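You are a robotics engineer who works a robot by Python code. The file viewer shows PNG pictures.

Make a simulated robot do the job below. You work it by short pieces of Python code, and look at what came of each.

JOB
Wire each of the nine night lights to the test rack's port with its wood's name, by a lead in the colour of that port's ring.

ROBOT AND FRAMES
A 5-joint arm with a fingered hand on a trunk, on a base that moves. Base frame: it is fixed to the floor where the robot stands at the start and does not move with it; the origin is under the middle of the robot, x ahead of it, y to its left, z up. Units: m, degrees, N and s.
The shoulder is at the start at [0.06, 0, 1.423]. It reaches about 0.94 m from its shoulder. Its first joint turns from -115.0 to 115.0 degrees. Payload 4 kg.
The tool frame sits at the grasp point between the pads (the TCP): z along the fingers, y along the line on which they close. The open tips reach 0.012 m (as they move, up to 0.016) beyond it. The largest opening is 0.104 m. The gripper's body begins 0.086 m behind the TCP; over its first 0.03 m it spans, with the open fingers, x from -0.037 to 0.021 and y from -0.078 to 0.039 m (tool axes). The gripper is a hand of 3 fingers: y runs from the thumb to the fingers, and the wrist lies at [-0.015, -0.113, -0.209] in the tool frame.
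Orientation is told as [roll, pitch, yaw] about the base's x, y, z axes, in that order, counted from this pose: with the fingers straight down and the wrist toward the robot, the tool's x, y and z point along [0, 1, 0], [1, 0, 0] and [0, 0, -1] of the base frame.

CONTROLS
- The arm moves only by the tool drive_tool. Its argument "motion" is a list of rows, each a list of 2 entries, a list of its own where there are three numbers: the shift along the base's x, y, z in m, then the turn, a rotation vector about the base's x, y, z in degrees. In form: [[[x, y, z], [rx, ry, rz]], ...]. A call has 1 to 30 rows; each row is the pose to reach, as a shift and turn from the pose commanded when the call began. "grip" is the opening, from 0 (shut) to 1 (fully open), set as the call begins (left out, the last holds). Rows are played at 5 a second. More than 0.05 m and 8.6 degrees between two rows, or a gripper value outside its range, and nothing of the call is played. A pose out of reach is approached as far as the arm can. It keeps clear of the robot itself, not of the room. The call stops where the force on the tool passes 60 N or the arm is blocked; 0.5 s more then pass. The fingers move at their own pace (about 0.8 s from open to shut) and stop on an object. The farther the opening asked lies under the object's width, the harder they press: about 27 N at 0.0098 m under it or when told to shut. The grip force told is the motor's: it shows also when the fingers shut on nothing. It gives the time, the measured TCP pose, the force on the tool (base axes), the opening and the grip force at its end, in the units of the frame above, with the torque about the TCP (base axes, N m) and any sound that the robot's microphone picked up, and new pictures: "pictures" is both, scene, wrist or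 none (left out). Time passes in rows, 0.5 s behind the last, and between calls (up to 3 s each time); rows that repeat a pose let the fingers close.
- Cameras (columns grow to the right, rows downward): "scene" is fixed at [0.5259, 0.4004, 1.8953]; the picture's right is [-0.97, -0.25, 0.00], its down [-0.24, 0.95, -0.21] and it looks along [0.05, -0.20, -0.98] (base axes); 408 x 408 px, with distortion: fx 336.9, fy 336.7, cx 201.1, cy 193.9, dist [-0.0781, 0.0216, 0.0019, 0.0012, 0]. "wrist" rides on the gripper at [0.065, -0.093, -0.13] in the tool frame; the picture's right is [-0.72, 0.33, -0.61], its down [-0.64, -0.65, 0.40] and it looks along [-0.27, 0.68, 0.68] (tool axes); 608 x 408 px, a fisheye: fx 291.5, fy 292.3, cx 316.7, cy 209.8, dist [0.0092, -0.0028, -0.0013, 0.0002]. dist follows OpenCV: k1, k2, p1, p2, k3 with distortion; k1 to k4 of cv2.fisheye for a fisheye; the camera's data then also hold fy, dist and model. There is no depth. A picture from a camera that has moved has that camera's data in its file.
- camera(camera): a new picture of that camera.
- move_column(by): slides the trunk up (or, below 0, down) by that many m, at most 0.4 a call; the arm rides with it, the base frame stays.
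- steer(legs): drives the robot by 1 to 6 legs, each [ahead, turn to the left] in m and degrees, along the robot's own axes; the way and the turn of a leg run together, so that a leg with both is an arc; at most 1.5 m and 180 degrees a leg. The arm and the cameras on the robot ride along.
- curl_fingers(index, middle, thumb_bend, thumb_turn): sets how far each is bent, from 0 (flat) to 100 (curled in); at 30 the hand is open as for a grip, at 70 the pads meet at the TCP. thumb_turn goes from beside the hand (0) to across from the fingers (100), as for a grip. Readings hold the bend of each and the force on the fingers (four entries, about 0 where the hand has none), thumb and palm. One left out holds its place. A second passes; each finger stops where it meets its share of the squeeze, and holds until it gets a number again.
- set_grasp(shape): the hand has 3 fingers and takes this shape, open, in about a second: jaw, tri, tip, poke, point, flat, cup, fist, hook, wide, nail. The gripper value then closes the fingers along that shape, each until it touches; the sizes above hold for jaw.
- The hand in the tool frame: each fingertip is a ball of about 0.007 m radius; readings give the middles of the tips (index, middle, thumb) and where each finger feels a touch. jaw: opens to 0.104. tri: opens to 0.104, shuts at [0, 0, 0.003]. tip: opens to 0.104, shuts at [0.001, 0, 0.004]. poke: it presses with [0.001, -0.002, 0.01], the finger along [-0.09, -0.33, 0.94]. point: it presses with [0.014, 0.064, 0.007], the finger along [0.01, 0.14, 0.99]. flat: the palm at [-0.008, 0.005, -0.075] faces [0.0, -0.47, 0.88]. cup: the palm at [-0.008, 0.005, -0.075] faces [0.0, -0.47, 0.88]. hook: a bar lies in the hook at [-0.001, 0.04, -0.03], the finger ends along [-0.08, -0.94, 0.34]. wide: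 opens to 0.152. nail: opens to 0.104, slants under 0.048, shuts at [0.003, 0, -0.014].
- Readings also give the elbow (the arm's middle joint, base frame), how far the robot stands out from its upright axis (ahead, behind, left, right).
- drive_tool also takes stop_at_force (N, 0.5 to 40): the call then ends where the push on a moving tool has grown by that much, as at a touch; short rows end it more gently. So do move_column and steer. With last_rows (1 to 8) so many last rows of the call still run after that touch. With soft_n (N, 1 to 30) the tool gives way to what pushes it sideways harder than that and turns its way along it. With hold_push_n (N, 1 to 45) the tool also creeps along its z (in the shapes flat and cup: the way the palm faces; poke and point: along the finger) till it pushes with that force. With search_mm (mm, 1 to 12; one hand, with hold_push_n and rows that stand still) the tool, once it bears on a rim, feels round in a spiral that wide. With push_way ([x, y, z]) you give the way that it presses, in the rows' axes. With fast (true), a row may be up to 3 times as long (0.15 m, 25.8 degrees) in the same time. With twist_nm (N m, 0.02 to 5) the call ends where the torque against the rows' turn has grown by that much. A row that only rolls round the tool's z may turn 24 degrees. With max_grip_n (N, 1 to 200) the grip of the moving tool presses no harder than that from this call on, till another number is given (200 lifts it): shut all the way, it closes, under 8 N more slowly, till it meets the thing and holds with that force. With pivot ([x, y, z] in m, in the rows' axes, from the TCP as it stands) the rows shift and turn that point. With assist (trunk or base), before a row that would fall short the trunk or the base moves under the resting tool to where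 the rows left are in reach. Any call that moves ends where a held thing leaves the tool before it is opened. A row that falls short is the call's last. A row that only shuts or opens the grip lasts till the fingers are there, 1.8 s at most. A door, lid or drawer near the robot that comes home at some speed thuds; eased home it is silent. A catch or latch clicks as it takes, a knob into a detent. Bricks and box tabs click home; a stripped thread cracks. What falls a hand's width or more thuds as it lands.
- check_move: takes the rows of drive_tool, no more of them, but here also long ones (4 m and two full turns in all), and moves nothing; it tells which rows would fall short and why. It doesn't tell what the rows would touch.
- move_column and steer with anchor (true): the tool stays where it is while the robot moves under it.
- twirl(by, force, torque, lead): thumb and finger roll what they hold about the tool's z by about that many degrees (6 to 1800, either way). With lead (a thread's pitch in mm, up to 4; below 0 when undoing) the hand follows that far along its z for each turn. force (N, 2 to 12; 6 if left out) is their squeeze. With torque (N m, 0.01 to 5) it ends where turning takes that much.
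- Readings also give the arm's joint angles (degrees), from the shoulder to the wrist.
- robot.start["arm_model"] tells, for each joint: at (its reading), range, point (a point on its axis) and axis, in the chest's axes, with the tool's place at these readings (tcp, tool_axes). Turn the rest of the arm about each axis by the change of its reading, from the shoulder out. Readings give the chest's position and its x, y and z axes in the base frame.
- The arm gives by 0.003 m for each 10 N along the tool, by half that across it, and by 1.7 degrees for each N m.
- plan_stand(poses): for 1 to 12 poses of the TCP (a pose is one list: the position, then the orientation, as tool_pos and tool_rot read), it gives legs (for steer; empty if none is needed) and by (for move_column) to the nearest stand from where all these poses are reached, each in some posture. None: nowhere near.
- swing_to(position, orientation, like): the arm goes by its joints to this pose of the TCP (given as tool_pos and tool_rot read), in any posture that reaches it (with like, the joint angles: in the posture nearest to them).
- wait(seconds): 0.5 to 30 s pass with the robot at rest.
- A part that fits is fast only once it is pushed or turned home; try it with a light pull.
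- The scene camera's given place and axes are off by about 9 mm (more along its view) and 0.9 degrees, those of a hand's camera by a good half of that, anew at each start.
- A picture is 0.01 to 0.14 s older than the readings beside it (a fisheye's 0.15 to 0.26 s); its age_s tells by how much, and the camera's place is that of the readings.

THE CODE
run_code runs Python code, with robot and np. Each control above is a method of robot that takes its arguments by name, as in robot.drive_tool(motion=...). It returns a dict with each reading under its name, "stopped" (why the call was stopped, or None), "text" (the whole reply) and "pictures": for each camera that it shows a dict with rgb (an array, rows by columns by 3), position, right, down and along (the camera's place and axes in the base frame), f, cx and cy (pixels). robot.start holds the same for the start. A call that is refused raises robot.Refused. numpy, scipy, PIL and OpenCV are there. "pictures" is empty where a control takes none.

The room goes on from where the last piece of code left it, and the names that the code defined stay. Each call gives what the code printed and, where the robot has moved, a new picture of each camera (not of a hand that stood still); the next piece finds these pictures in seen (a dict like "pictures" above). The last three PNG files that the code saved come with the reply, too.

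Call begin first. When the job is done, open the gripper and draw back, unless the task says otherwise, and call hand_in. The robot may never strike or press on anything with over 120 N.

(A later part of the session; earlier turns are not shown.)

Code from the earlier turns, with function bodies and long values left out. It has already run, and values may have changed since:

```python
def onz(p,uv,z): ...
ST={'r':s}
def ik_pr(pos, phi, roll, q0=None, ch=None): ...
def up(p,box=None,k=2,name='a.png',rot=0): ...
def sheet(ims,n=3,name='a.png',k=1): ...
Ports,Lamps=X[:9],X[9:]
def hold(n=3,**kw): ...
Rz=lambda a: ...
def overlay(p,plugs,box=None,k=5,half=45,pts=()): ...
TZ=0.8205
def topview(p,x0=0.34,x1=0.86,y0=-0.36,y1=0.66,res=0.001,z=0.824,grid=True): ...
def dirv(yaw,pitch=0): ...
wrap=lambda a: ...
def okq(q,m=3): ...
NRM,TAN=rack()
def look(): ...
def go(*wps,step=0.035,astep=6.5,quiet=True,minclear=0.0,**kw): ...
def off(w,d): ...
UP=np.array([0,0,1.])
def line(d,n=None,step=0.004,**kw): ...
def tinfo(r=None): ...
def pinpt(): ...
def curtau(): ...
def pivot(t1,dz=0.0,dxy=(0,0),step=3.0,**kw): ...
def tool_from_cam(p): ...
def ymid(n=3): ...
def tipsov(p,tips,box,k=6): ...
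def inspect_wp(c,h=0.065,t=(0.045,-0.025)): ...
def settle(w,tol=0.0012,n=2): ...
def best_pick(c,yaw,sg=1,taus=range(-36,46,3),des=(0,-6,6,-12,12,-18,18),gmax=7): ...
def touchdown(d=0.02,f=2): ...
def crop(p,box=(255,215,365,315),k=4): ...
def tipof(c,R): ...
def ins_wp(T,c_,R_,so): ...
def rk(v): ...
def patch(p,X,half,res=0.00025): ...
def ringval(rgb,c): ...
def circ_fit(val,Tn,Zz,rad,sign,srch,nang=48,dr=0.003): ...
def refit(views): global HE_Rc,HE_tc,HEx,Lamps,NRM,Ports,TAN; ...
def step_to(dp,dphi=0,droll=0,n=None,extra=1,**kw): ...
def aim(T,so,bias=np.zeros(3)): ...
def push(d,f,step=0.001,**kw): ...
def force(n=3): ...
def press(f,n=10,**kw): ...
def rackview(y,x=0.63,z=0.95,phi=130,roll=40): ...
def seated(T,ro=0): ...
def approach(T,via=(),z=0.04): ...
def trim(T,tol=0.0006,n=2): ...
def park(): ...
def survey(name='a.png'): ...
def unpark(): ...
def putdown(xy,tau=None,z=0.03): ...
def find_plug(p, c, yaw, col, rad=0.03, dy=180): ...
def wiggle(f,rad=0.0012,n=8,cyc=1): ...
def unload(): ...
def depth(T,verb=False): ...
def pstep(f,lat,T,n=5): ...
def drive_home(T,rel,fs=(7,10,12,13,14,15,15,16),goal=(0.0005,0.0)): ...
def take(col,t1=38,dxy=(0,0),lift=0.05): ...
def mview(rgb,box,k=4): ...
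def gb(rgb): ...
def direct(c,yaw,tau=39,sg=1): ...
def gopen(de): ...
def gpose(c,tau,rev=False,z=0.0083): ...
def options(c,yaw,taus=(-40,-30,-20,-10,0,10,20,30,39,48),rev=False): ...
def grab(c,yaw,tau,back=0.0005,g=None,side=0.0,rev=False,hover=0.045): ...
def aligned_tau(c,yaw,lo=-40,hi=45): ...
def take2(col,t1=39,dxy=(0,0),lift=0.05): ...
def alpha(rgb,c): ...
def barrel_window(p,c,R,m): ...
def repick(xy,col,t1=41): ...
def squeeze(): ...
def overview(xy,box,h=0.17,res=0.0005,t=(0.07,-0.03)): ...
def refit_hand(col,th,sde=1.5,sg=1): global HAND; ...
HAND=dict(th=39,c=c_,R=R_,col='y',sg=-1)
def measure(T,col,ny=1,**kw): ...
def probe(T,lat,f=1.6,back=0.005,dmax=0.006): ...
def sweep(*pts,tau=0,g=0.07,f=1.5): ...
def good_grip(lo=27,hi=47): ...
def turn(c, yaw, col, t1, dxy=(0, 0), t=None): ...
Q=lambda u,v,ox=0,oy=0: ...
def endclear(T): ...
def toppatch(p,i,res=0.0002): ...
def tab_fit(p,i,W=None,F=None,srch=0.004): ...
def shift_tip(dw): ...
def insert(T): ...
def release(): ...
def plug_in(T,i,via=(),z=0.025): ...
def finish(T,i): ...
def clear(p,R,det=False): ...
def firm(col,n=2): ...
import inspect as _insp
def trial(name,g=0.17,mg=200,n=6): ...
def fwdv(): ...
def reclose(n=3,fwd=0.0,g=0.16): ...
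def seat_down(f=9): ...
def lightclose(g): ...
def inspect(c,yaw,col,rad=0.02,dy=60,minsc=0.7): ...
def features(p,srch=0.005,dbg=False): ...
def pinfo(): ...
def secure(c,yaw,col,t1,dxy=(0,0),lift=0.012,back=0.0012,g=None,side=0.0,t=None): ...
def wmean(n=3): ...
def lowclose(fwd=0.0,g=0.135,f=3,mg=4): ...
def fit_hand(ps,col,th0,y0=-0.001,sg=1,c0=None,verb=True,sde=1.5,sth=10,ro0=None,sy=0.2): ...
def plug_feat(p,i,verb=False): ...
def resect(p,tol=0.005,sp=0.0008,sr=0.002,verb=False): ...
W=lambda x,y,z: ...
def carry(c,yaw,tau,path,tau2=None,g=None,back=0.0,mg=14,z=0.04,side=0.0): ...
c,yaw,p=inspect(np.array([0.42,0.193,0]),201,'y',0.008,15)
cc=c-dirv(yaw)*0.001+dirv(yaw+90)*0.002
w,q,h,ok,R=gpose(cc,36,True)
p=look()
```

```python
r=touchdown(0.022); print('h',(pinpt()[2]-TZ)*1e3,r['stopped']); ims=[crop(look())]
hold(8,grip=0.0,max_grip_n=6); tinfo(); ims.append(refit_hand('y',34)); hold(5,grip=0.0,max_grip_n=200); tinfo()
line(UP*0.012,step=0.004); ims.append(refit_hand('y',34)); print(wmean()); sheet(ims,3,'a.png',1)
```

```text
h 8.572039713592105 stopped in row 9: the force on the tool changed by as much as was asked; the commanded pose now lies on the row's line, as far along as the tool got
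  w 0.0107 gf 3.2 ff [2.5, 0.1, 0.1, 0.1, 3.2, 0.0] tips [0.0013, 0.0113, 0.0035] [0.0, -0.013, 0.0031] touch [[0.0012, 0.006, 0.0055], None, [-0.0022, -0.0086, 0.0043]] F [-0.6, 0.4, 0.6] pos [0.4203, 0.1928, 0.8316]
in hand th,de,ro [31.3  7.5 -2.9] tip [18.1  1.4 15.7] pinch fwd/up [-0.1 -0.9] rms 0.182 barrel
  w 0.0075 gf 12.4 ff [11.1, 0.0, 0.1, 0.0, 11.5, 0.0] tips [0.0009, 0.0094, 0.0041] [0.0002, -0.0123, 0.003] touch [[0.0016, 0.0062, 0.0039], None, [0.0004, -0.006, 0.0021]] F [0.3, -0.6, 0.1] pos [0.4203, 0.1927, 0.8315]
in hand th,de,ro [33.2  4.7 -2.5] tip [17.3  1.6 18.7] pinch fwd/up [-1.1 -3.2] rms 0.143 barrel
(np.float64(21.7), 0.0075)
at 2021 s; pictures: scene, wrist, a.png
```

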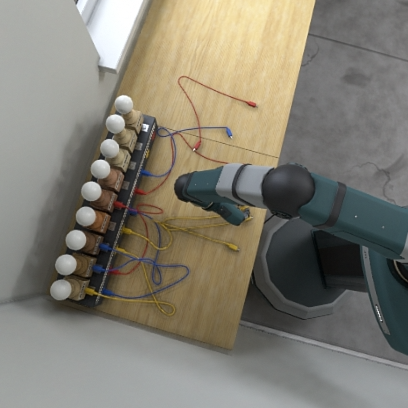

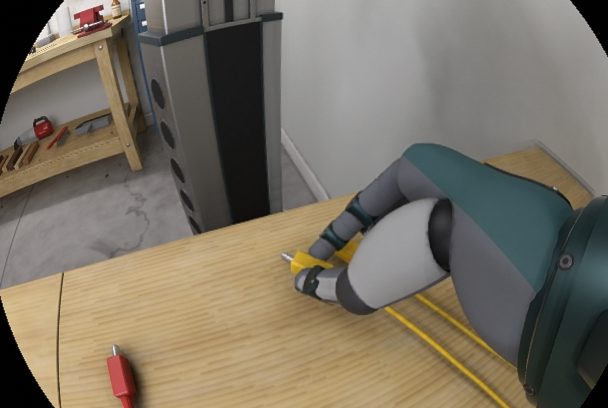

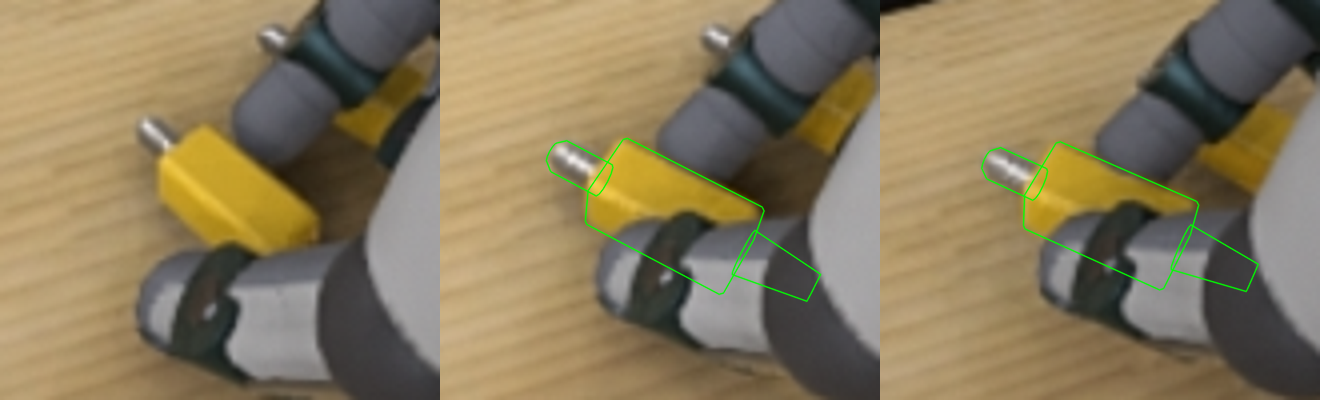

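```python
line(UP*0.035,step=0.008); ims=[]
for w in [(np.array([0.425,0.185,0.885]),205,-100),(np.array([0.435,0.18,0.885]),175,-55),(np.array([0.45,0.175,0.885]),150,0),(np.array([0.49,0.16,0.885]),142,45),(np.array([0.55,0.13,0.885]),145,80)]:
    go(w,step=0.015,astep=5); ims.append(refit_hand('y',HAND['th'])); tinfo()
    if ST['r']['finger forces'][0]<3 or pinfo()[1]<-4.6 or abs(pinfo()[2])>9: break
sheet(ims,3,'a.png',1)
```

```text
in hand th,de,ro [33.6  4.2 -2.5] tip [17.3  1.1 18.4] pinch fwd/up [-0.9 -2.8] rms 0.123 barrel
  w 0.0075 gf 12.5 ff [11.1, 0.0, 0.0, 0.0, 10.9, 0.0] tips [0.0009, 0.0094, 0.0041] [0.0002, -0.0123, 0.003] touch [[0.0003, 0.0061, 0.0035], None, [0.0012, -0.0073, 0.0024]] F [0.7, 0.1, -1.3] pos [0.4257, 0.1856, 0.8831]
in hand th,de,ro [35.5  2.8 -1.4] tip [16.4  1.  19.8] pinch fwd/up [-1.1 -3.7] rms 0.108 barrel
  w 0.0074 gf 12.4 ff [11.2, 0.1, 0.1, 0.0, 11.0, 0.1] tips [0.0009, 0.0094, 0.0041] [0.0003, -0.0123, 0.0027] touch [[0.0012, 0.0061, 0.0044], None, [0.0, -0.0062, 0.0031]] F [-0.1, 0.3, 0.5] pos [0.4346, 0.1809, 0.8864]
in hand th,de,ro [36.4  3.9 -1.3] tip [17.1  0.7 19.1] pinch fwd/up [-1.2 -2.4] rms 0.156 barrel
  w 0.0074 gf 12.4 ff [11.0, 0.1, 0.1, 0.1, 10.8, 0.0] tips [0.0009, 0.0094, 0.0041] [0.0002, -0.0118, 0.0034] touch [[0.0013, 0.0055, 0.0032], None, [0.0016, -0.0062, 0.0034]] F [-0.2, 0.2, -0.6] pos [0.4507, 0.1749, 0.8843]
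in hand th,de,ro [36.   4.3 -1.9] tip [16.4  1.2 19.7] pinch fwd/up [-1.1 -3.5] rms 0.388 barrel
  w 0.0074 gf 12.1 ff [11.1, 0.0, 0.0, 0.0, 11.1, 0.1] tips [0.0009, 0.0094, 0.0041] [0.0002, -0.012, 0.003] touch [[0.0001, 0.0072, 0.0036], None, [0.0006, -0.0071, 0.0031]] F [0.1, -1.0, 0.7] pos [0.49, 0.1609, 0.8869]
in hand th,de,ro [33.9  2.3  1.2] tip [17.5  0.4 18.6] pinch fwd/up [-1.2 -2.7] rms 0.241 barrel
  w 0.0075 gf 12.2 ff [11.0, 0.1, 0.0, 0.0, 10.9, 0.1] tips [0.0009, 0.0094, 0.0041] [0.0012, -0.0117, 0.003] touch [[0.0014, 0.0053, 0.0038], None, [-0.0002, -0.0066, 0.0035]] F [-0.8, -0.8, -0.5] pos [0.5504, 0.1284, 0.8841]
at 2043 s; pictures: scene, wrist, a.png
```

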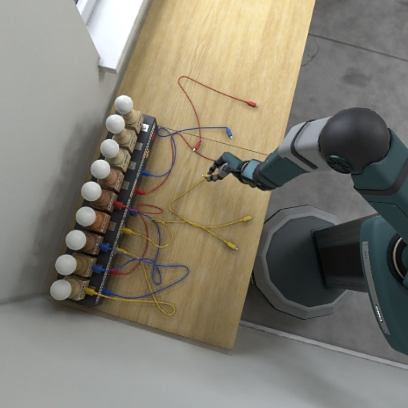

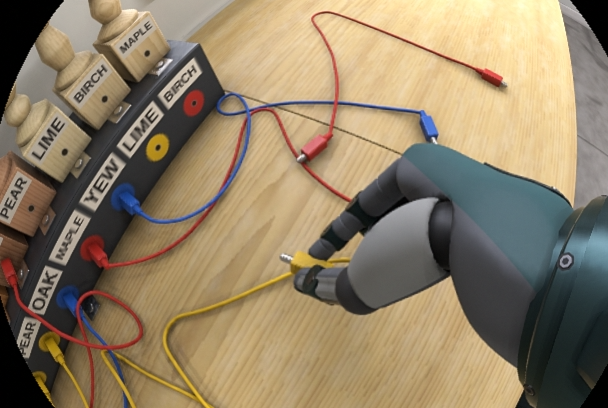

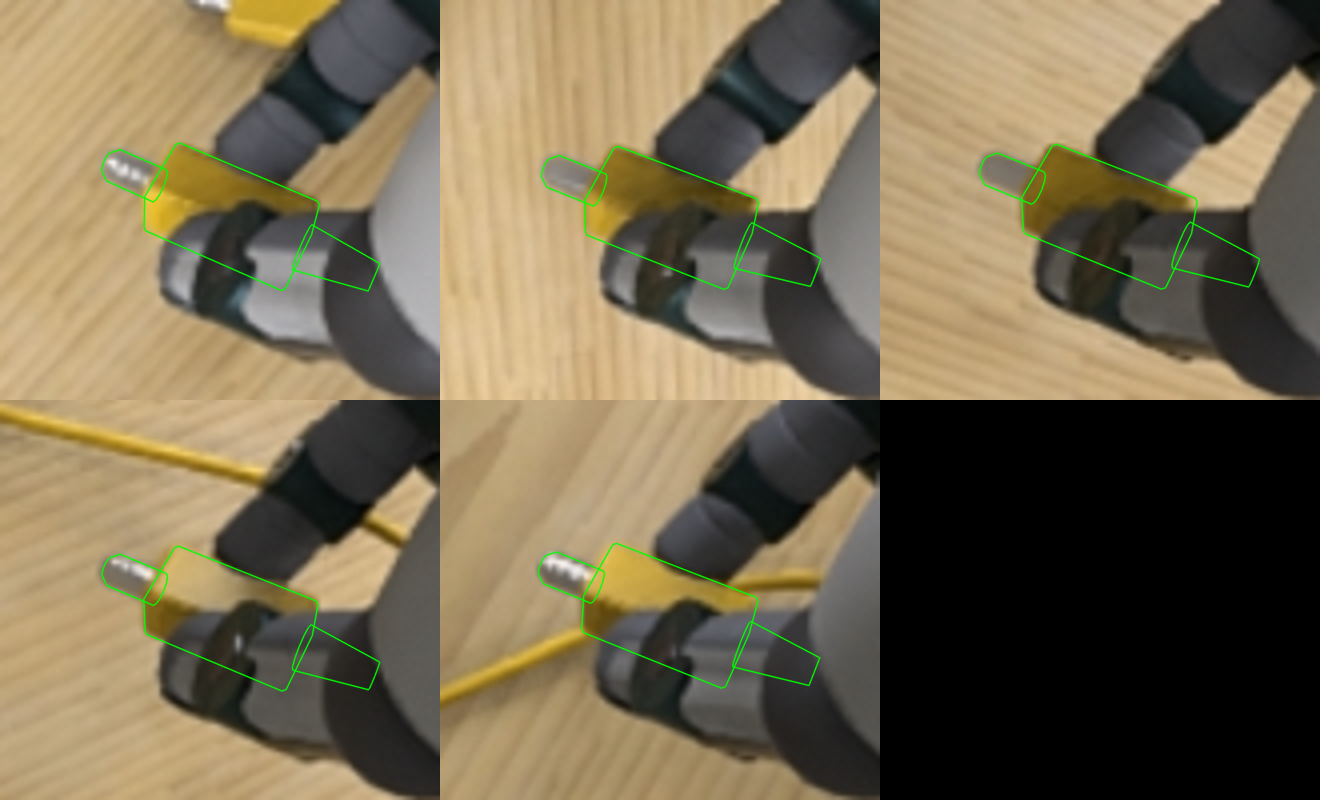

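```python
T=Ports[7]; ims=approach(T,via=[(np.array([0.62,0.10,0.895]),148,92)],z=0.025); tinfo(); endclear(T)
sheet(ims,3,'a.png',1); up(look(),None,1.5,'b.png')
```

```text
F [-0.3  0.2  0.3]
th,de [35.1  0.8] tip rel [-15.1   3.1   0.7] dir [ 2.2 -0.5] feat 9 shift 1.9
th,de [36.3  1.9] tip rel [-3.7 -1.7 -0.3] dir [-0.7 -1.4] feat 9 shift 1.4
  w 0.0075 gf 11.9 ff [11.2, 0.0, 0.0, 0.0, 11.1, 0.0] tips [0.0008, 0.0084, 0.0039] [0.0012, -0.0117, 0.003] touch [[0.0012, 0.0056, 0.004], None, [-0.0006, -0.0069, 0.0029]] F [0.2, -0.5, 0.3] pos [0.7349, 0.0936, 0.8567]
[41. 76. 67.  6. 94.] {'table': (0.0203, 0), 'rack': (0.0123, 0), 'lamps': (0.0536, 5), 'bulbs': (0.0575, 13), 'wall': (0.4777, 12), 'plugs': (0.0455, 5)}
at 2049 s; pictures: scene, wrist, a.png, b.png
```

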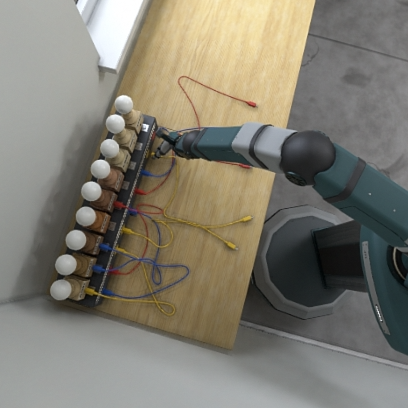

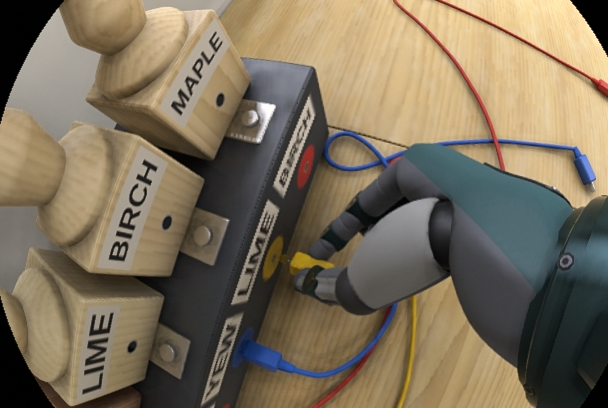

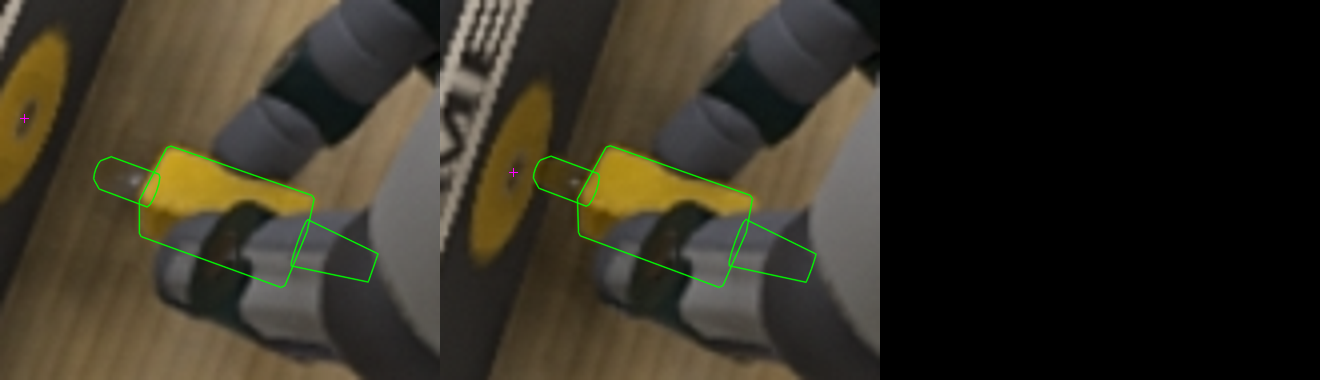

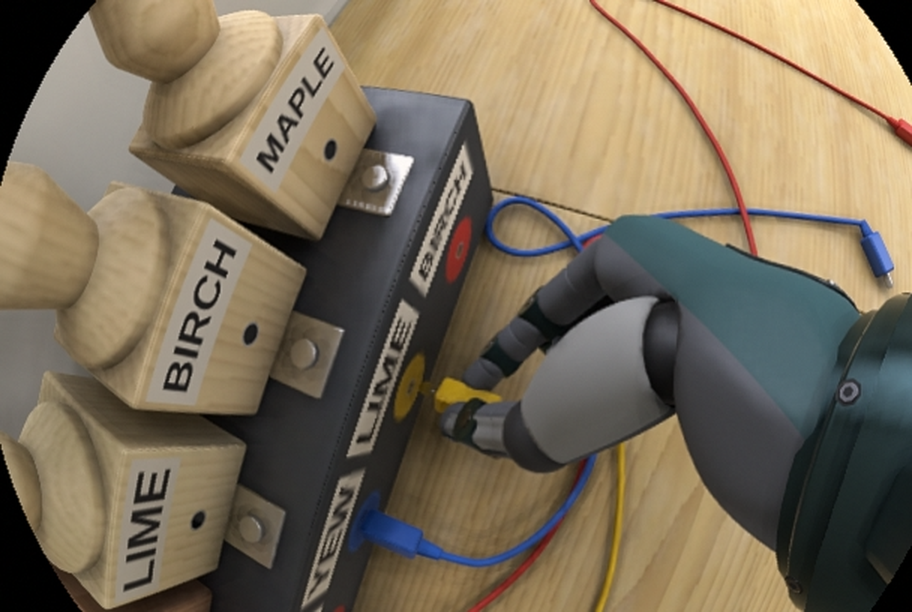

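```python
step_to(-NRM*0.002); im=measure(T,'y'); ok,ims=insert(T); print(ok)
if ok: ims.append(finish(T,7))
sheet([im]+ims,3,'a.png',1)
```

```text
th,de [36.2  1.4] tip rel [-5.2 -1.9 -0.2] dir [-0.4 -1.1] feat 9 shift 2.3
th,de [35.6  1.1] tip rel [-5.8  0.1  0.7] dir [-0.5 -0.4] feat 9 shift 1.4
probe [0.  0.3] -> [-0.3 -0.6 -1.6] stop tips 0.0027 0.0008
probe [ 0.1 -2. ] -> [-0.4 -0.2 -1.9] stop tips 0.0006 0.0009
probe [-0.1  2. ] -> [ 1.4 -0.3  1.6] stop tips 0.0014 0.0017
probe [1.8 0.1] -> [0.4 2.  0.2] stop tips 0.0022 0.0005
probe [-1.8 -0.1] -> [ 1.2 -1.2  0.5] stop tips 0.0015 0.0014
probe [ 0.1 -3.8] -> [ 0.1  0.6 -2.9] stop tips 0.001 0.0015
probe [-0.1  3.8] -> [ 1.9 -0.1  3.7] stop tips 0.001 0.0002
probe [0. 0.] -> [ 1.8 -1.1  0.2] stop tips 0.0017 0.002
 p 5 rel [ 3.3  0.4 -0.6] F [-5.8 -3.   0.6] tx 0.0017 0.002  
 p 8 rel [ 4.7  0.5 -0.2] F [-6.8 -3.8 -1.8] tx 0.0017 0.0009  
 p 10 rel [6.4 0.1 0. ] F [-9.1 -5.3 -0.3] tx 0.0017 -0.0002  
 p 12 rel [7.4 0.  0.1] F [-11.5  -5.8  -0.6] tx 0.0017 -0.0002  
 p 13 rel [11.2  0.5 -0.1] F [-12.5  -4.5   1.5] tx 0.0017 -0.0002  snap
 p 13 rel [11.3  0.6 -0. ] F [-13.6  -5.5   1.1] tx 0.0017 -0.0002  
unloaded [ 2.3 -0.1 -0.7]
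True
at 2135 s; pictures: scene, wrist, a.png
```

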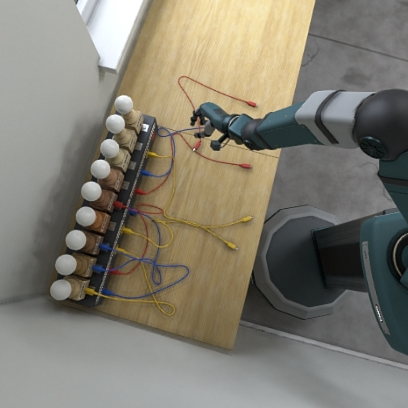

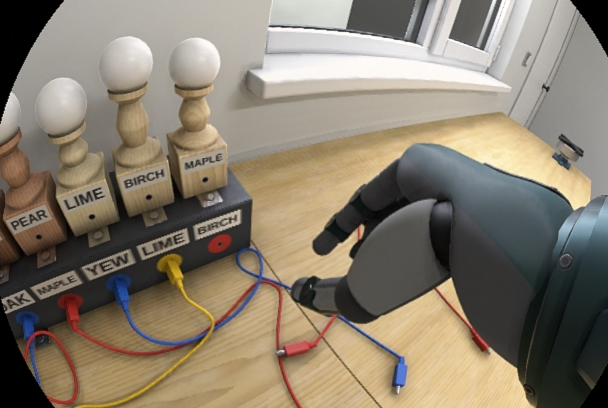

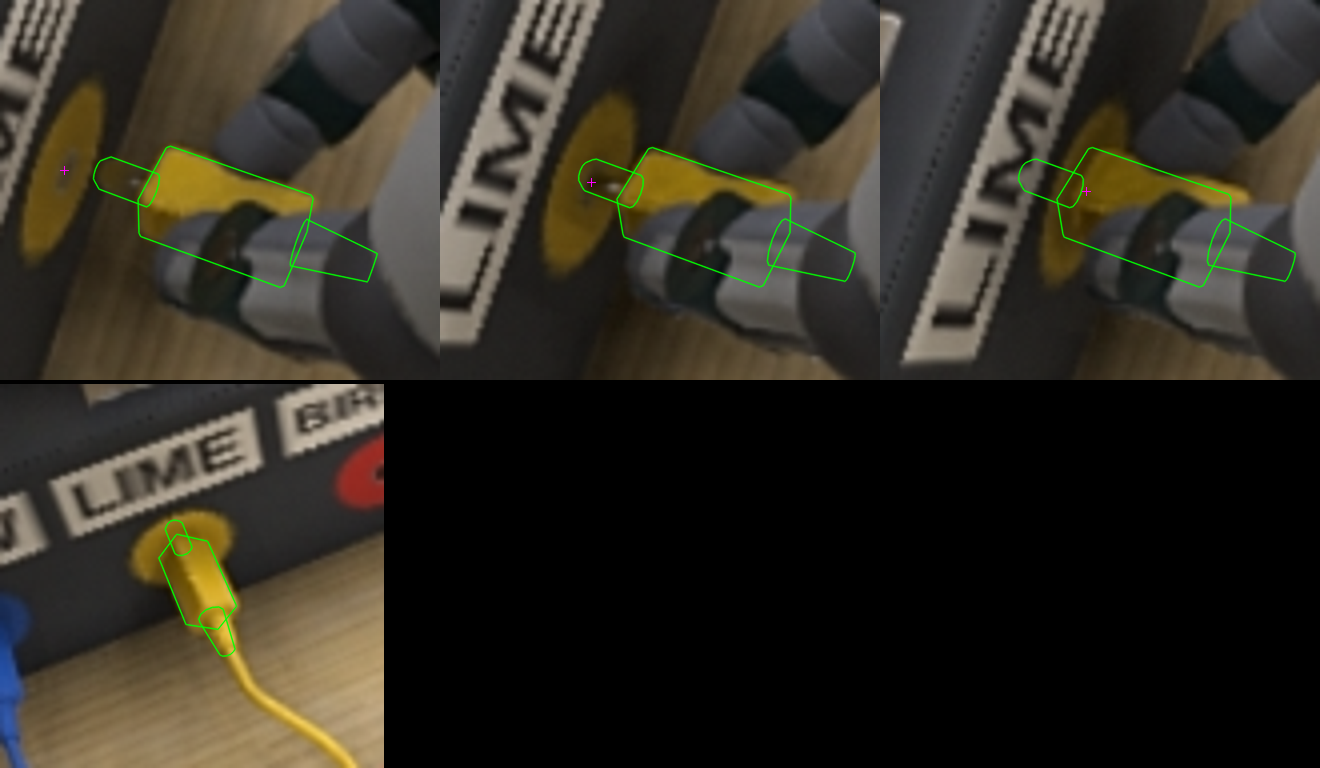

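```python
c,yaw,p=inspect(np.array([0.623,0.027,0]),68,'r',0.012,25); print(options(c,yaw)); up(p,(100,150,400,400),3,'b.png')
ims=secure(c,yaw,'r',35,dxy=(-0.004,-0.012),back=0.001); print(wmean()); endclear(Ports[8]); sheet(ims,3,'a.png',1)
```

```text
plug [0.6185 0.0226 0.8257] 71.7 d-psi 96 score 0.84 rms 0.15
[(-40, -37, np.True_, 0.009), (-30, -29, np.True_, 0.01), (-20, -19, np.True_, 0.011), (-10, -7, np.True_, 0.012), (0, 7, np.True_, 0.012), (10, 21, np.True_, 0.012), (20, 33, np.True_, 0.011), (30, 43, np.True_, 0.01), (39, 49, np.True_, 0.009), (48, 54, np.True_, 0.008)]
tau -4.999133786672617 askew 0 touch h 9.1 xy err [-0.1  1.5] True
light 0.0071 4.2 4.4
in hand th,de,ro [27.7 -0.3  0.2] tip [20.   0.2 15.3] pinch fwd/up [-1.4 -1.2] rms 0.137 
  w 0.0035 gf 26.6 ff [24.8, 0.0, 0.1, 0.0, 26.8, 0.0] tips [0.0025, 0.0069, 0.0024] [-0.0032, -0.0063, 0.0013] touch [[0.0025, 0.0057, 0.0044], None, [-0.0035, -0.0054, 0.0017]] F [0.1, -0.1, 1.4] pos [0.6135, 0.0106, 0.8332]
in hand th,de,ro [10.1  2.4 -7.9] tip [27.4  3.2  9.3] pinch fwd/up [-6.3 -1.1] rms 0.362 
gf 26.8
(np.float64(-23.5), 0.0002)
Traceback (most recent call last):
  File "code184", line 3, in <module>
    ims=secure(c,yaw,'r',35,dxy=(-0.004,-0.012),back=0.001); print(wmean()); endclear(Ports[8]); sheet(ims,3,'a.png',1)
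                                                                             ~~~~~~~~^^^^^^^^^^
  File "code102", line 18, in endclear
    po=pose_axis(T+NRM*0.0095,NRM,tipof(HAND['c'],HAND['R']),HAND['R'][:,0]); print(ik_full(*po).round(),clear(*po,True))
                                                                                    ^^^^^^^^^^^^^^^^^^
AttributeError: 'NoneType' object has no attribute 'round'
at 2159 s; pictures: scene, wrist, b.png
```

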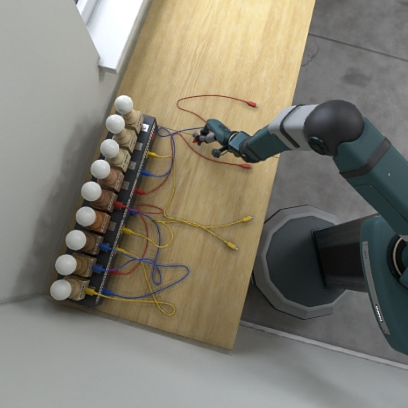

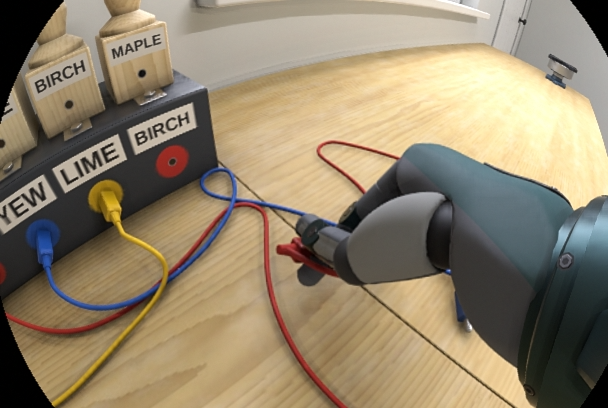

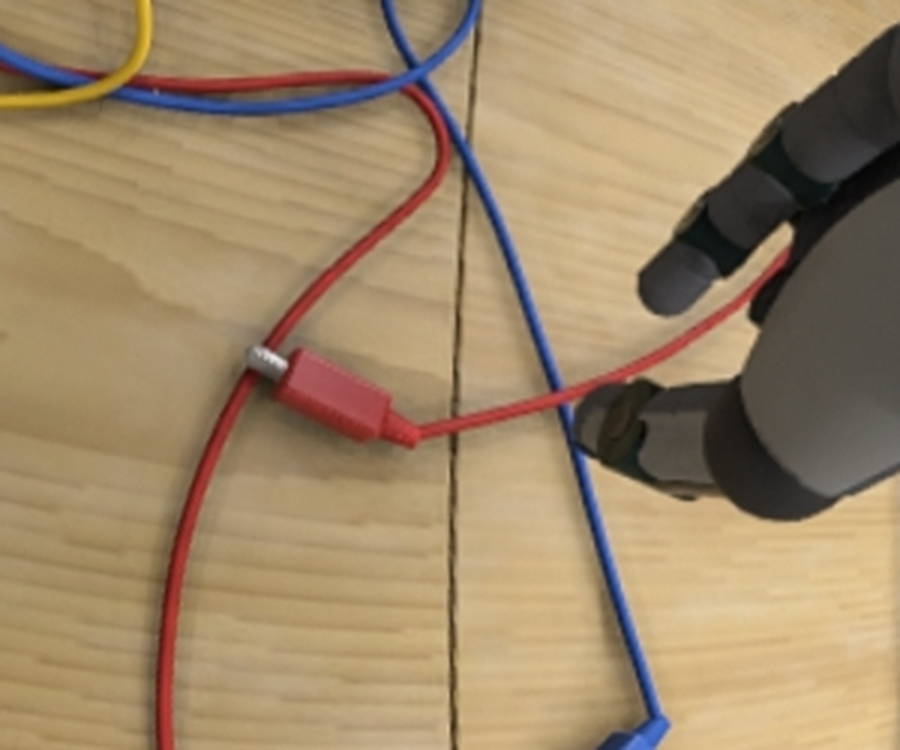

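```python
tinfo(); i0=crop(look()); r=line(-UP*0.008,step=0.002,stop_at_force=2); print(r['stopped']); hold(3,max_grip_n=4); hold(8,grip=0.25,max_grip_n=200); tinfo(); i1=crop(look()); line(UP*0.03,step=0.005); tinfo(); p=look()
sheet([i0,i1],2,'a.png',1); up(p,None,1.5,'b.png')
```

```text
w 0.0002 gf 27.5 ff [0.0, 0.1, 0.0, 0.1, 0.0, 0.0] tips [0.0041, -0.0104, -0.0023] [0.0181, 0.0146, -0.0076] touch None F [0.7, -0.4, 0.1] pos [0.6145, 0.0118, 0.8439]
stopped in row 3: the held thing left the tool; the commanded pose is now the measured one
  w 0.0281 gf 0.1 ff [0.0, 0.0, 0.0, 0.0, 0.0, 0.1] tips [0.0003, 0.0207, 0.0043] [-0.0002, -0.0209, 0.0028] touch None F [0.1, 0.2, -0.5] pos [0.6143, 0.0117, 0.8409]
  w 0.0281 gf 0.1 ff [0.0, 0.0, 0.0, 0.0, 0.0, 0.1] tips [0.0003, 0.0207, 0.0043] [-0.0002, -0.0209, 0.0028] touch None F [0.1, -0.1, 0.2] pos [0.6136, 0.0118, 0.8717]
at 2167 s; pictures: scene, wrist, a.png, b.png
```

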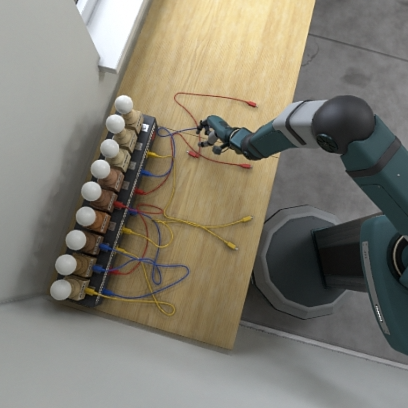

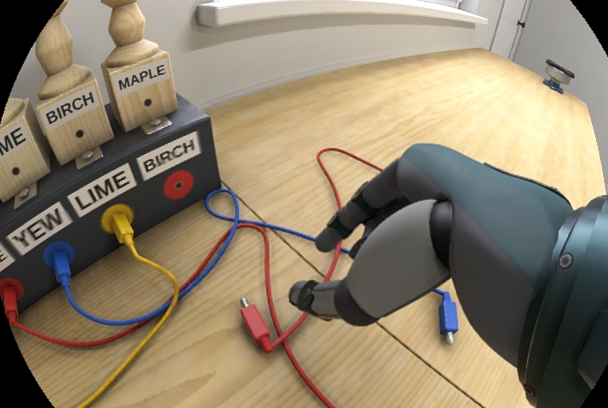

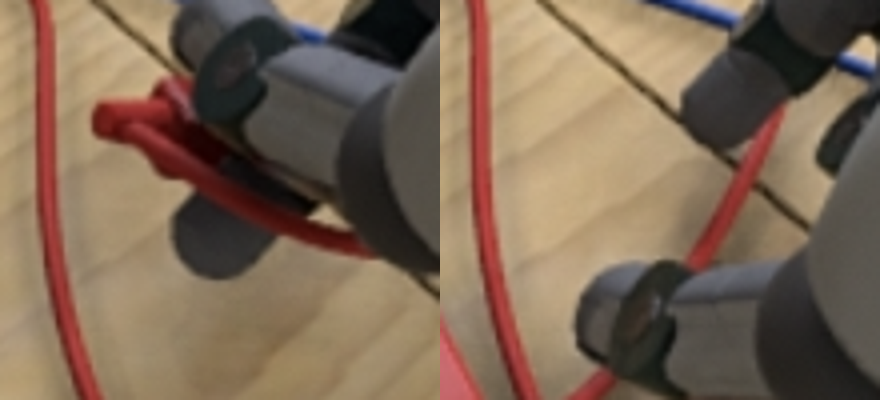

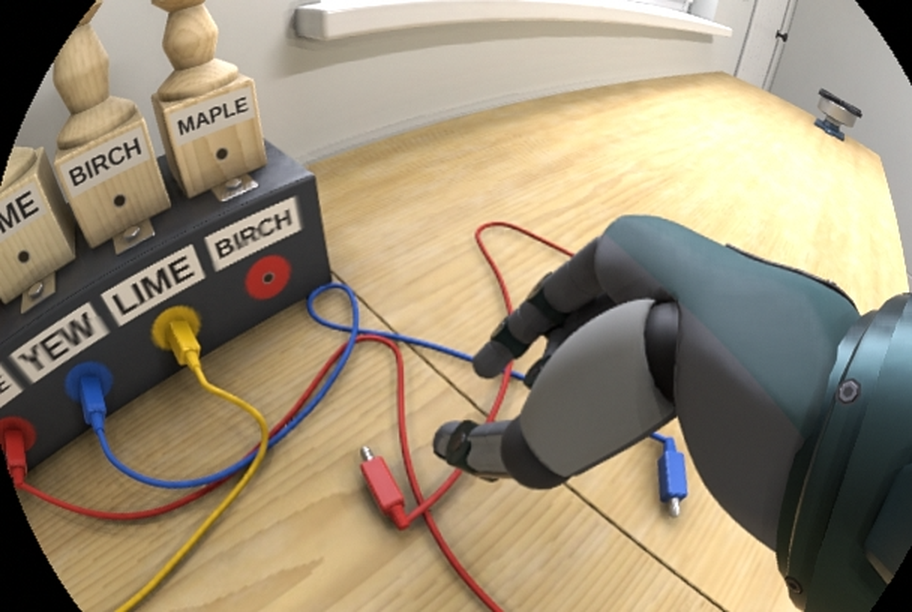

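```python
c=onz(p,(254,320),TZ+0.005); print(c)
c,yaw,p=inspect(c,5,'r',0.012,40); print(options(c,yaw)); up(topview(p,0.56,0.72,-0.03,0.13,0.0002,z=0.8225),None,1,'b.png')
```

```text
[0.6299 0.0546 0.8255]
plug [0.6286 0.055  0.8257] 344.7 d-psi 6 score 0.89 rms 0.19
[(-40, -127, np.True_, 0.009), (-30, -119, np.True_, 0.01), (-20, -109, np.True_, 0.011), (-10, -97, np.True_, 0.012), (0, -83, np.True_, 0.012), (10, -69, np.True_, 0.012), (20, -57, np.True_, 0.011), (30, -47, np.True_, 0.01), (39, -41, np.True_, 0.009), (48, -36, np.True_, 0.008)]
at 2170 s; pictures: scene, wrist, b.png
```

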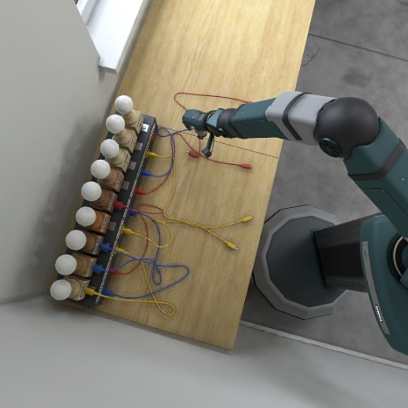

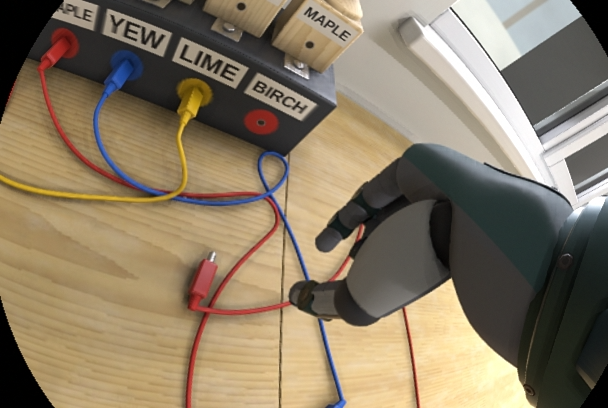

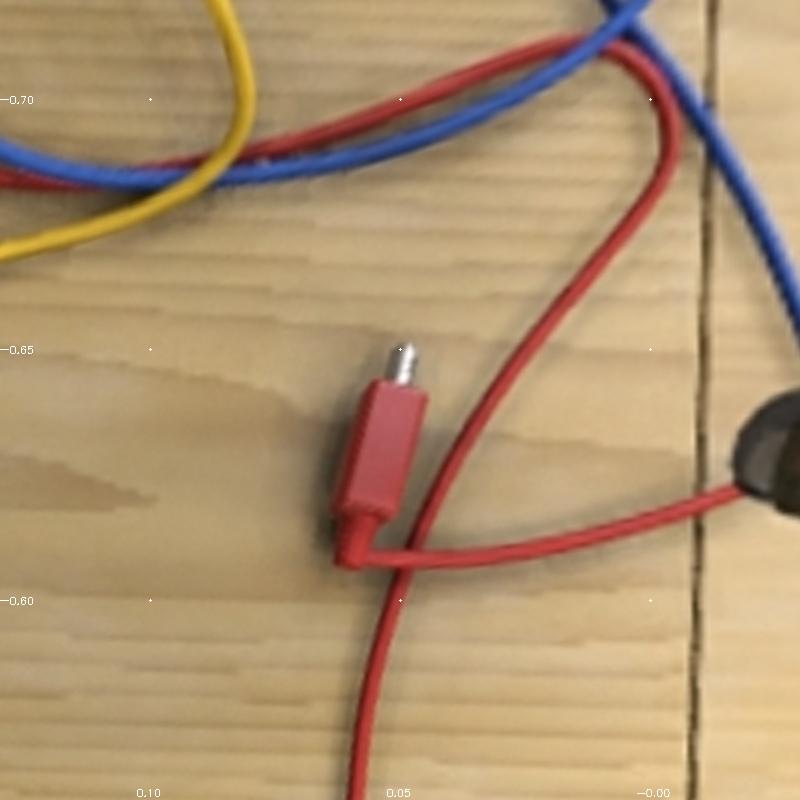

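```python
sweep((0.654,0.033),(0.649,0.060),(0.641,0.076)); hold(2,grip=0.2)
c,yaw,p=inspect(np.array([0.622,0.077,0]),45,'r',0.025,60); print(options(c,yaw)); up(topview(p,0.56,0.72,-0.01,0.15,0.0003,z=0.8225),None,1,'b.png')
```

```text
sweep h 9.9
plug [0.6123 0.08   0.8257] 66.1 d-psi 85 score 0.97 rms 0.13
[(-40, -47, np.True_, 0.009), (-30, -40, np.True_, 0.01), (-20, -30, np.True_, 0.011), (-10, -17, np.True_, 0.012), (0, -3, np.True_, 0.012), (10, 11, np.True_, 0.012), (20, 23, np.True_, 0.011), (30, 32, np.True_, 0.01), (39, 39, np.True_, 0.009), (48, 44, np.True_, 0.008)]
at 2183 s; pictures: scene, wrist, b.png
```

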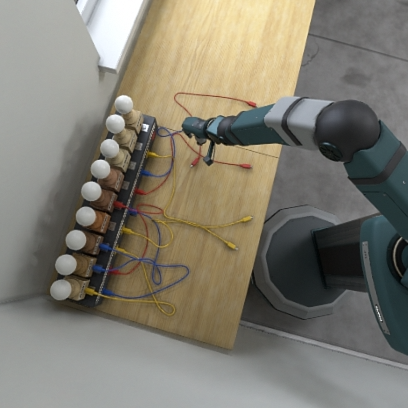

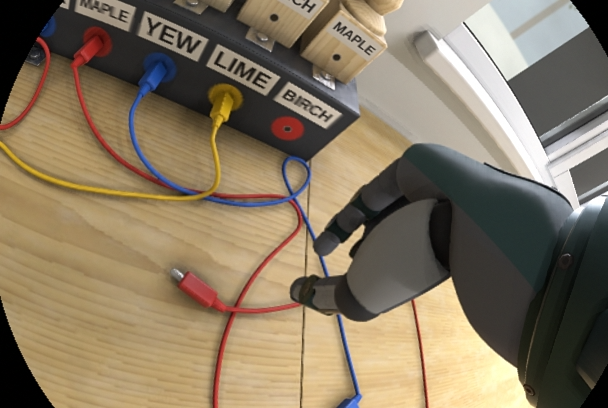

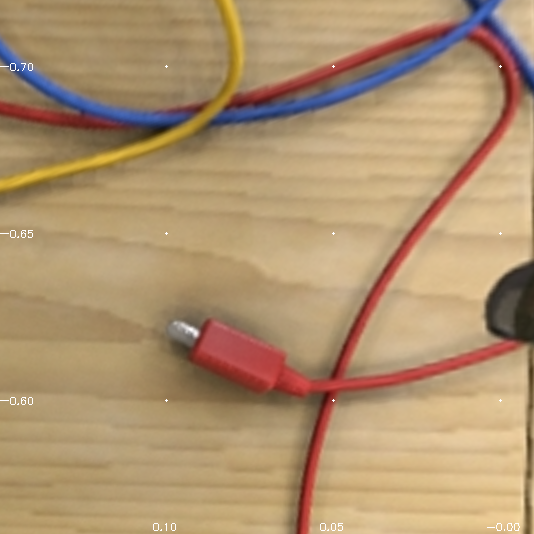

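```python
def firmup(levels=(12,18,27)):
    last=4
    for n in levels:
        r=hold(3,grip=0.0,max_grip_n=n if n<27 else 200); ft=r['fingertips']; print('  sq',n,r['grip_force'],'w',r['width'],'sep',round((ft[0][1]-ft[2][1])*1e3,1),'dx',round((ft[0][0]-ft[2][0])*1e3,1))
        if abs(ft[0][0]-ft[2][0])>0.0035 or (r['width']<0.0052 and ft[0][1]-ft[2][1]<0.0195): print('  stop squeezing'); return n
    return 200
def secure(c,yaw,col,t1,dxy=(0,0),lift=0.012,back=0.0008,g=None,side=0.0,t=None):
    t=aligned_tau(c,yaw,hi=t1+3) if t is None else t; h=grab(c,yaw,t,back=back,g=g,side=side); assert h<0.0112
    ims=[crop(look())]
    hold(8,grip=0.0,max_grip_n=4); r=ST['r']; print('light',r['width'],r['grip_force'],r['finger forces'][0]); assert r['finger forces'][0]>1.5
    if abs(curtau()-t1)>3: pivot(t1,0.0005,dxy); touchdown(0.005,1.5); line(UP*0.0004)
    tt=curtau(); ims.append(refit_hand(col,tt-3)); firmup()
    line(UP*lift,step=0.004); ims.append(refit_hand(col,HAND['th'])); tinfo(); return ims
ims=secure(c,yaw,'r',35,dxy=(0.0,0.006)); sheet(ims,3,'a.png',1); endclear(Ports[8])
```

```text
tau 2.2668188797697812 askew 0 touch h 8.8 xy err [0.4 0.8] True
light 0.0072 4.0 4.3
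in hand th,de,ro [31.4  0.7  0.8] tip [19.7 -1.1 16.5] pinch fwd/up [-1.9 -0.9] rms 0.081 barrel
  sq 12 11.8 w 0.0064 sep 22.2 dx 3.1
  sq 18 17.6 w 0.0063 sep 20.8 dx 2.1
  sq 27 26.8 w 0.0047 sep 19.5 dx 1.9
in hand th,de,ro [30.2  0.8  0.6] tip [19.6 -0.7 16.6] pinch fwd/up [-1.8 -1.4] rms 0.086 barrel
  w 0.0047 gf 27.3 ff [25.5, 0.1, 0.0, 0.0, 25.6, 0.1] tips [0.0019, 0.0076, 0.0042] [0.0, -0.0119, 0.0025] touch [[0.0012, 0.0059, 0.004], None, [0.0005, -0.007, 0.0038]] F [-0.2, 0.1, 0.0] pos [0.6104, 0.084, 0.8443]
[46. 81. 54. 20. 86.] {'table': (0.0208, 0), 'rack': (0.0115, 0), 'lamps': (0.0461, 13), 'bulbs': (0.0378, 13), 'wall': (0.5385, 12), 'plugs': (0.0442, 5)}
at 2201 s; pictures: scene, wrist, a.png
```

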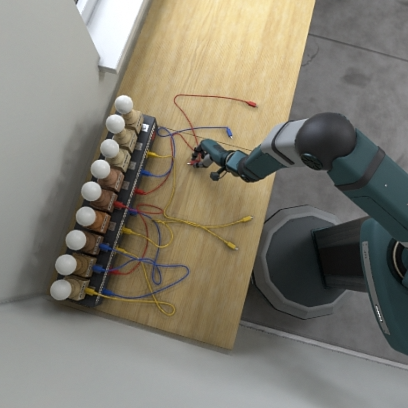

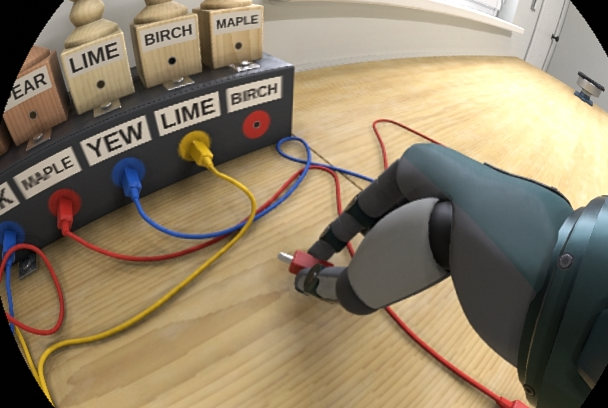

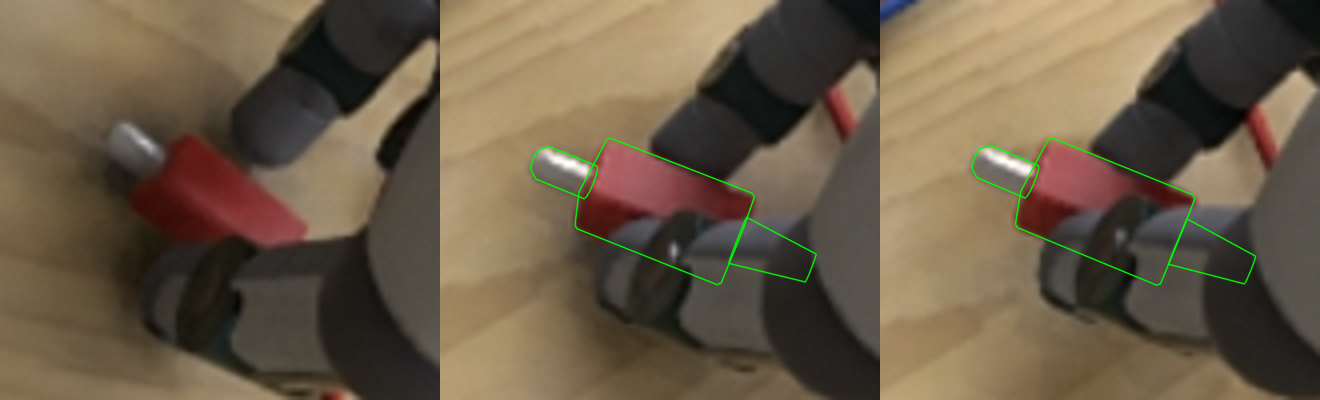

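```python
hold(3,grip=0.0,max_grip_n=22); line(UP*0.035,step=0.008); i0=refit_hand('r',30); T=Ports[8]
ims=[i0]+approach(T,via=[(np.array([0.62,0.05,0.895]),144,75)],z=0.025); tinfo(); endclear(T)
sheet(ims,3,'a.png',1); up(look(),None,1.5,'b.png')
```

```text
in hand th,de,ro [29.2  1.4 -0.1] tip [20.1 -0.6 16. ] pinch fwd/up [-1.9 -1.1] rms 0.095 barrel
F [ 0.5 -0.6  0.4]
th,de [28.1 -1. ] tip rel [-12.6   0.9   0. ] dir [1.5 1.9] feat 6 shift 0.9
th,de [28.2 -0.8] tip rel [-6.4 -0.2  1. ] dir [ 0.1 -0.1] feat 6 shift 0.9
  w 0.0046 gf 22.4 ff [21.6, 0.0, 0.1, 0.1, 21.5, 0.0] tips [0.0011, 0.0081, 0.0043] [-0.0007, -0.0116, 0.0023] touch [[0.0013, 0.005, 0.0039], None, [-0.0003, -0.0067, 0.0028]] F [-1.2, 1.0, 0.3] pos [0.7317, 0.0315, 0.8551]
[46. 82. 50. 25. 86.] {'table': (0.0208, 0), 'rack': (0.012, 0), 'lamps': (0.038, 13), 'bulbs': (0.0292, 13), 'wall': (0.542, 12), 'plugs': (0.0449, 5)}
at 2211 s; pictures: scene, wrist, a.png, b.png
```

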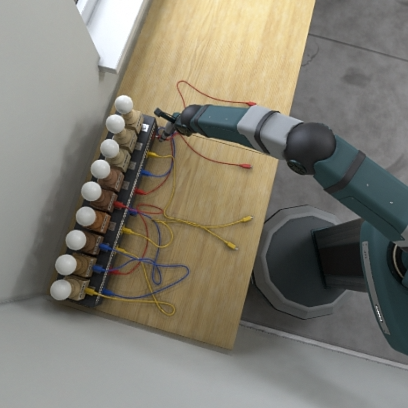

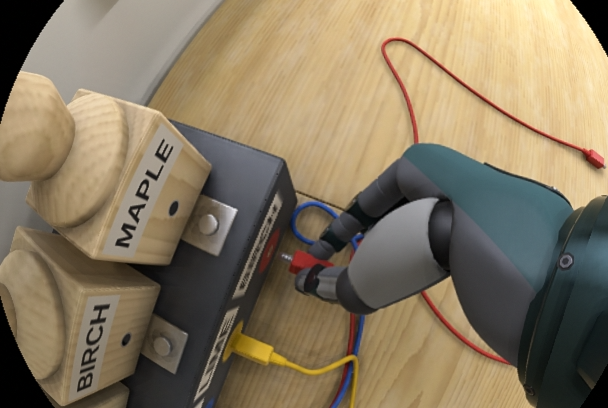

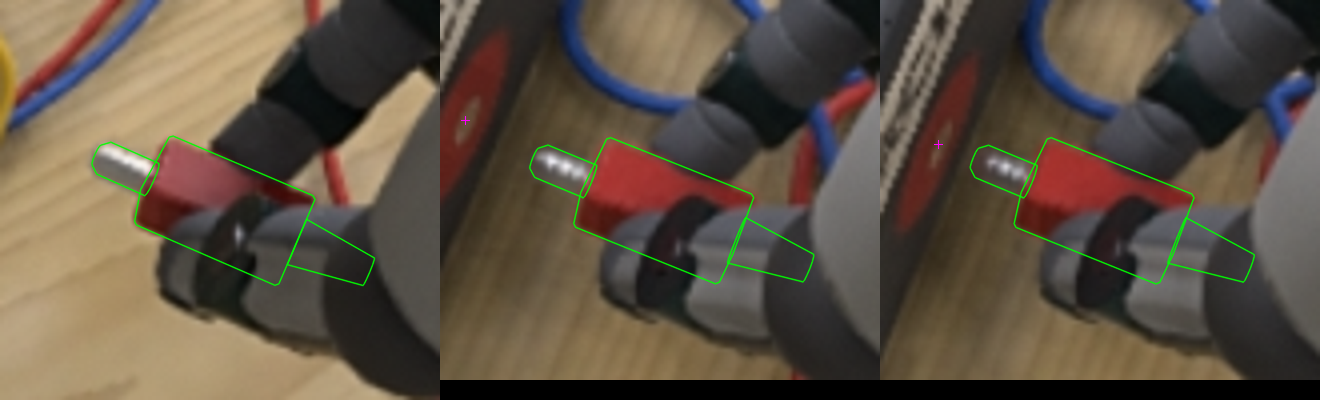

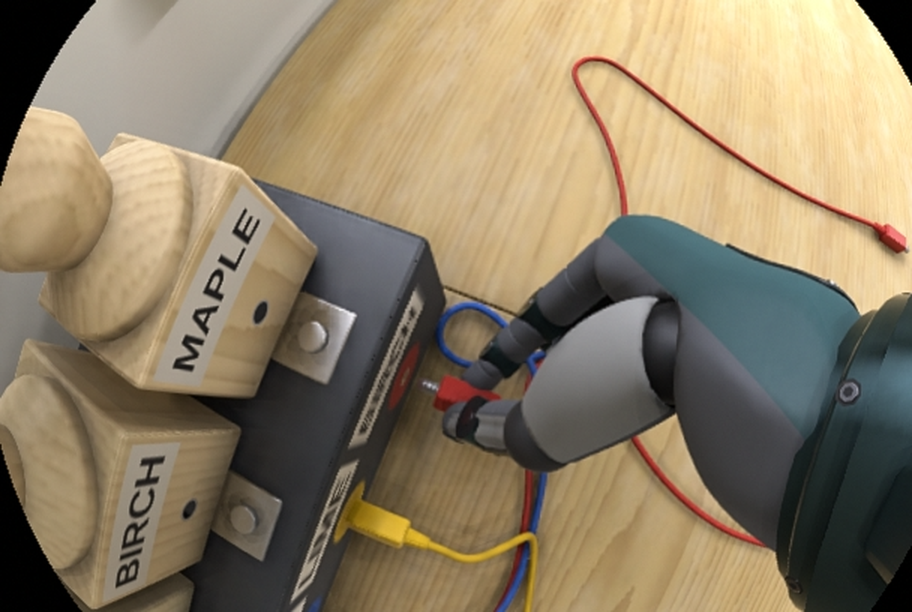

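```python
ok,ims=insert(T); print(ok)
if ok: hold(1,max_grip_n=200); ims.append(finish(T,8))
sheet(ims,3,'a.png',1)
```

```text
th,de [28.5 -0.7] tip rel [-6.4 -0.2  0.8] dir [ 0.1 -0.3] feat 6 shift 0.9
probe [0.  0.3] -> [ 1.8 -1.  -0.5] stop tips 0.0018 -0.0007
 p 5 rel [2.6 0.8 0.1] F [-3.  -0.9 -1.1] tx 0.0018 0.0008  
 p 8 rel [ 4.   0.6 -0.2] F [-5.9 -1.7 -1.5] tx 0.0018 -0.0003  
 p 10 rel [ 5.9  0.8 -0.4] F [-9.7 -2.1 -0.6] tx 0.0018 -0.0003  
 p 12 rel [8.  1.6 0.5] F [-7.  -2.2 -2.6] tx 0.0012 0.0005  snap
 p 13 rel [10.5  1.   0.3] F [-13.   -2.3   0.1] tx 0.0012 0.0001  
unloaded [-1.2 -0.8 -0.6]
True
at 2239 s; pictures: scene, wrist, a.png
```

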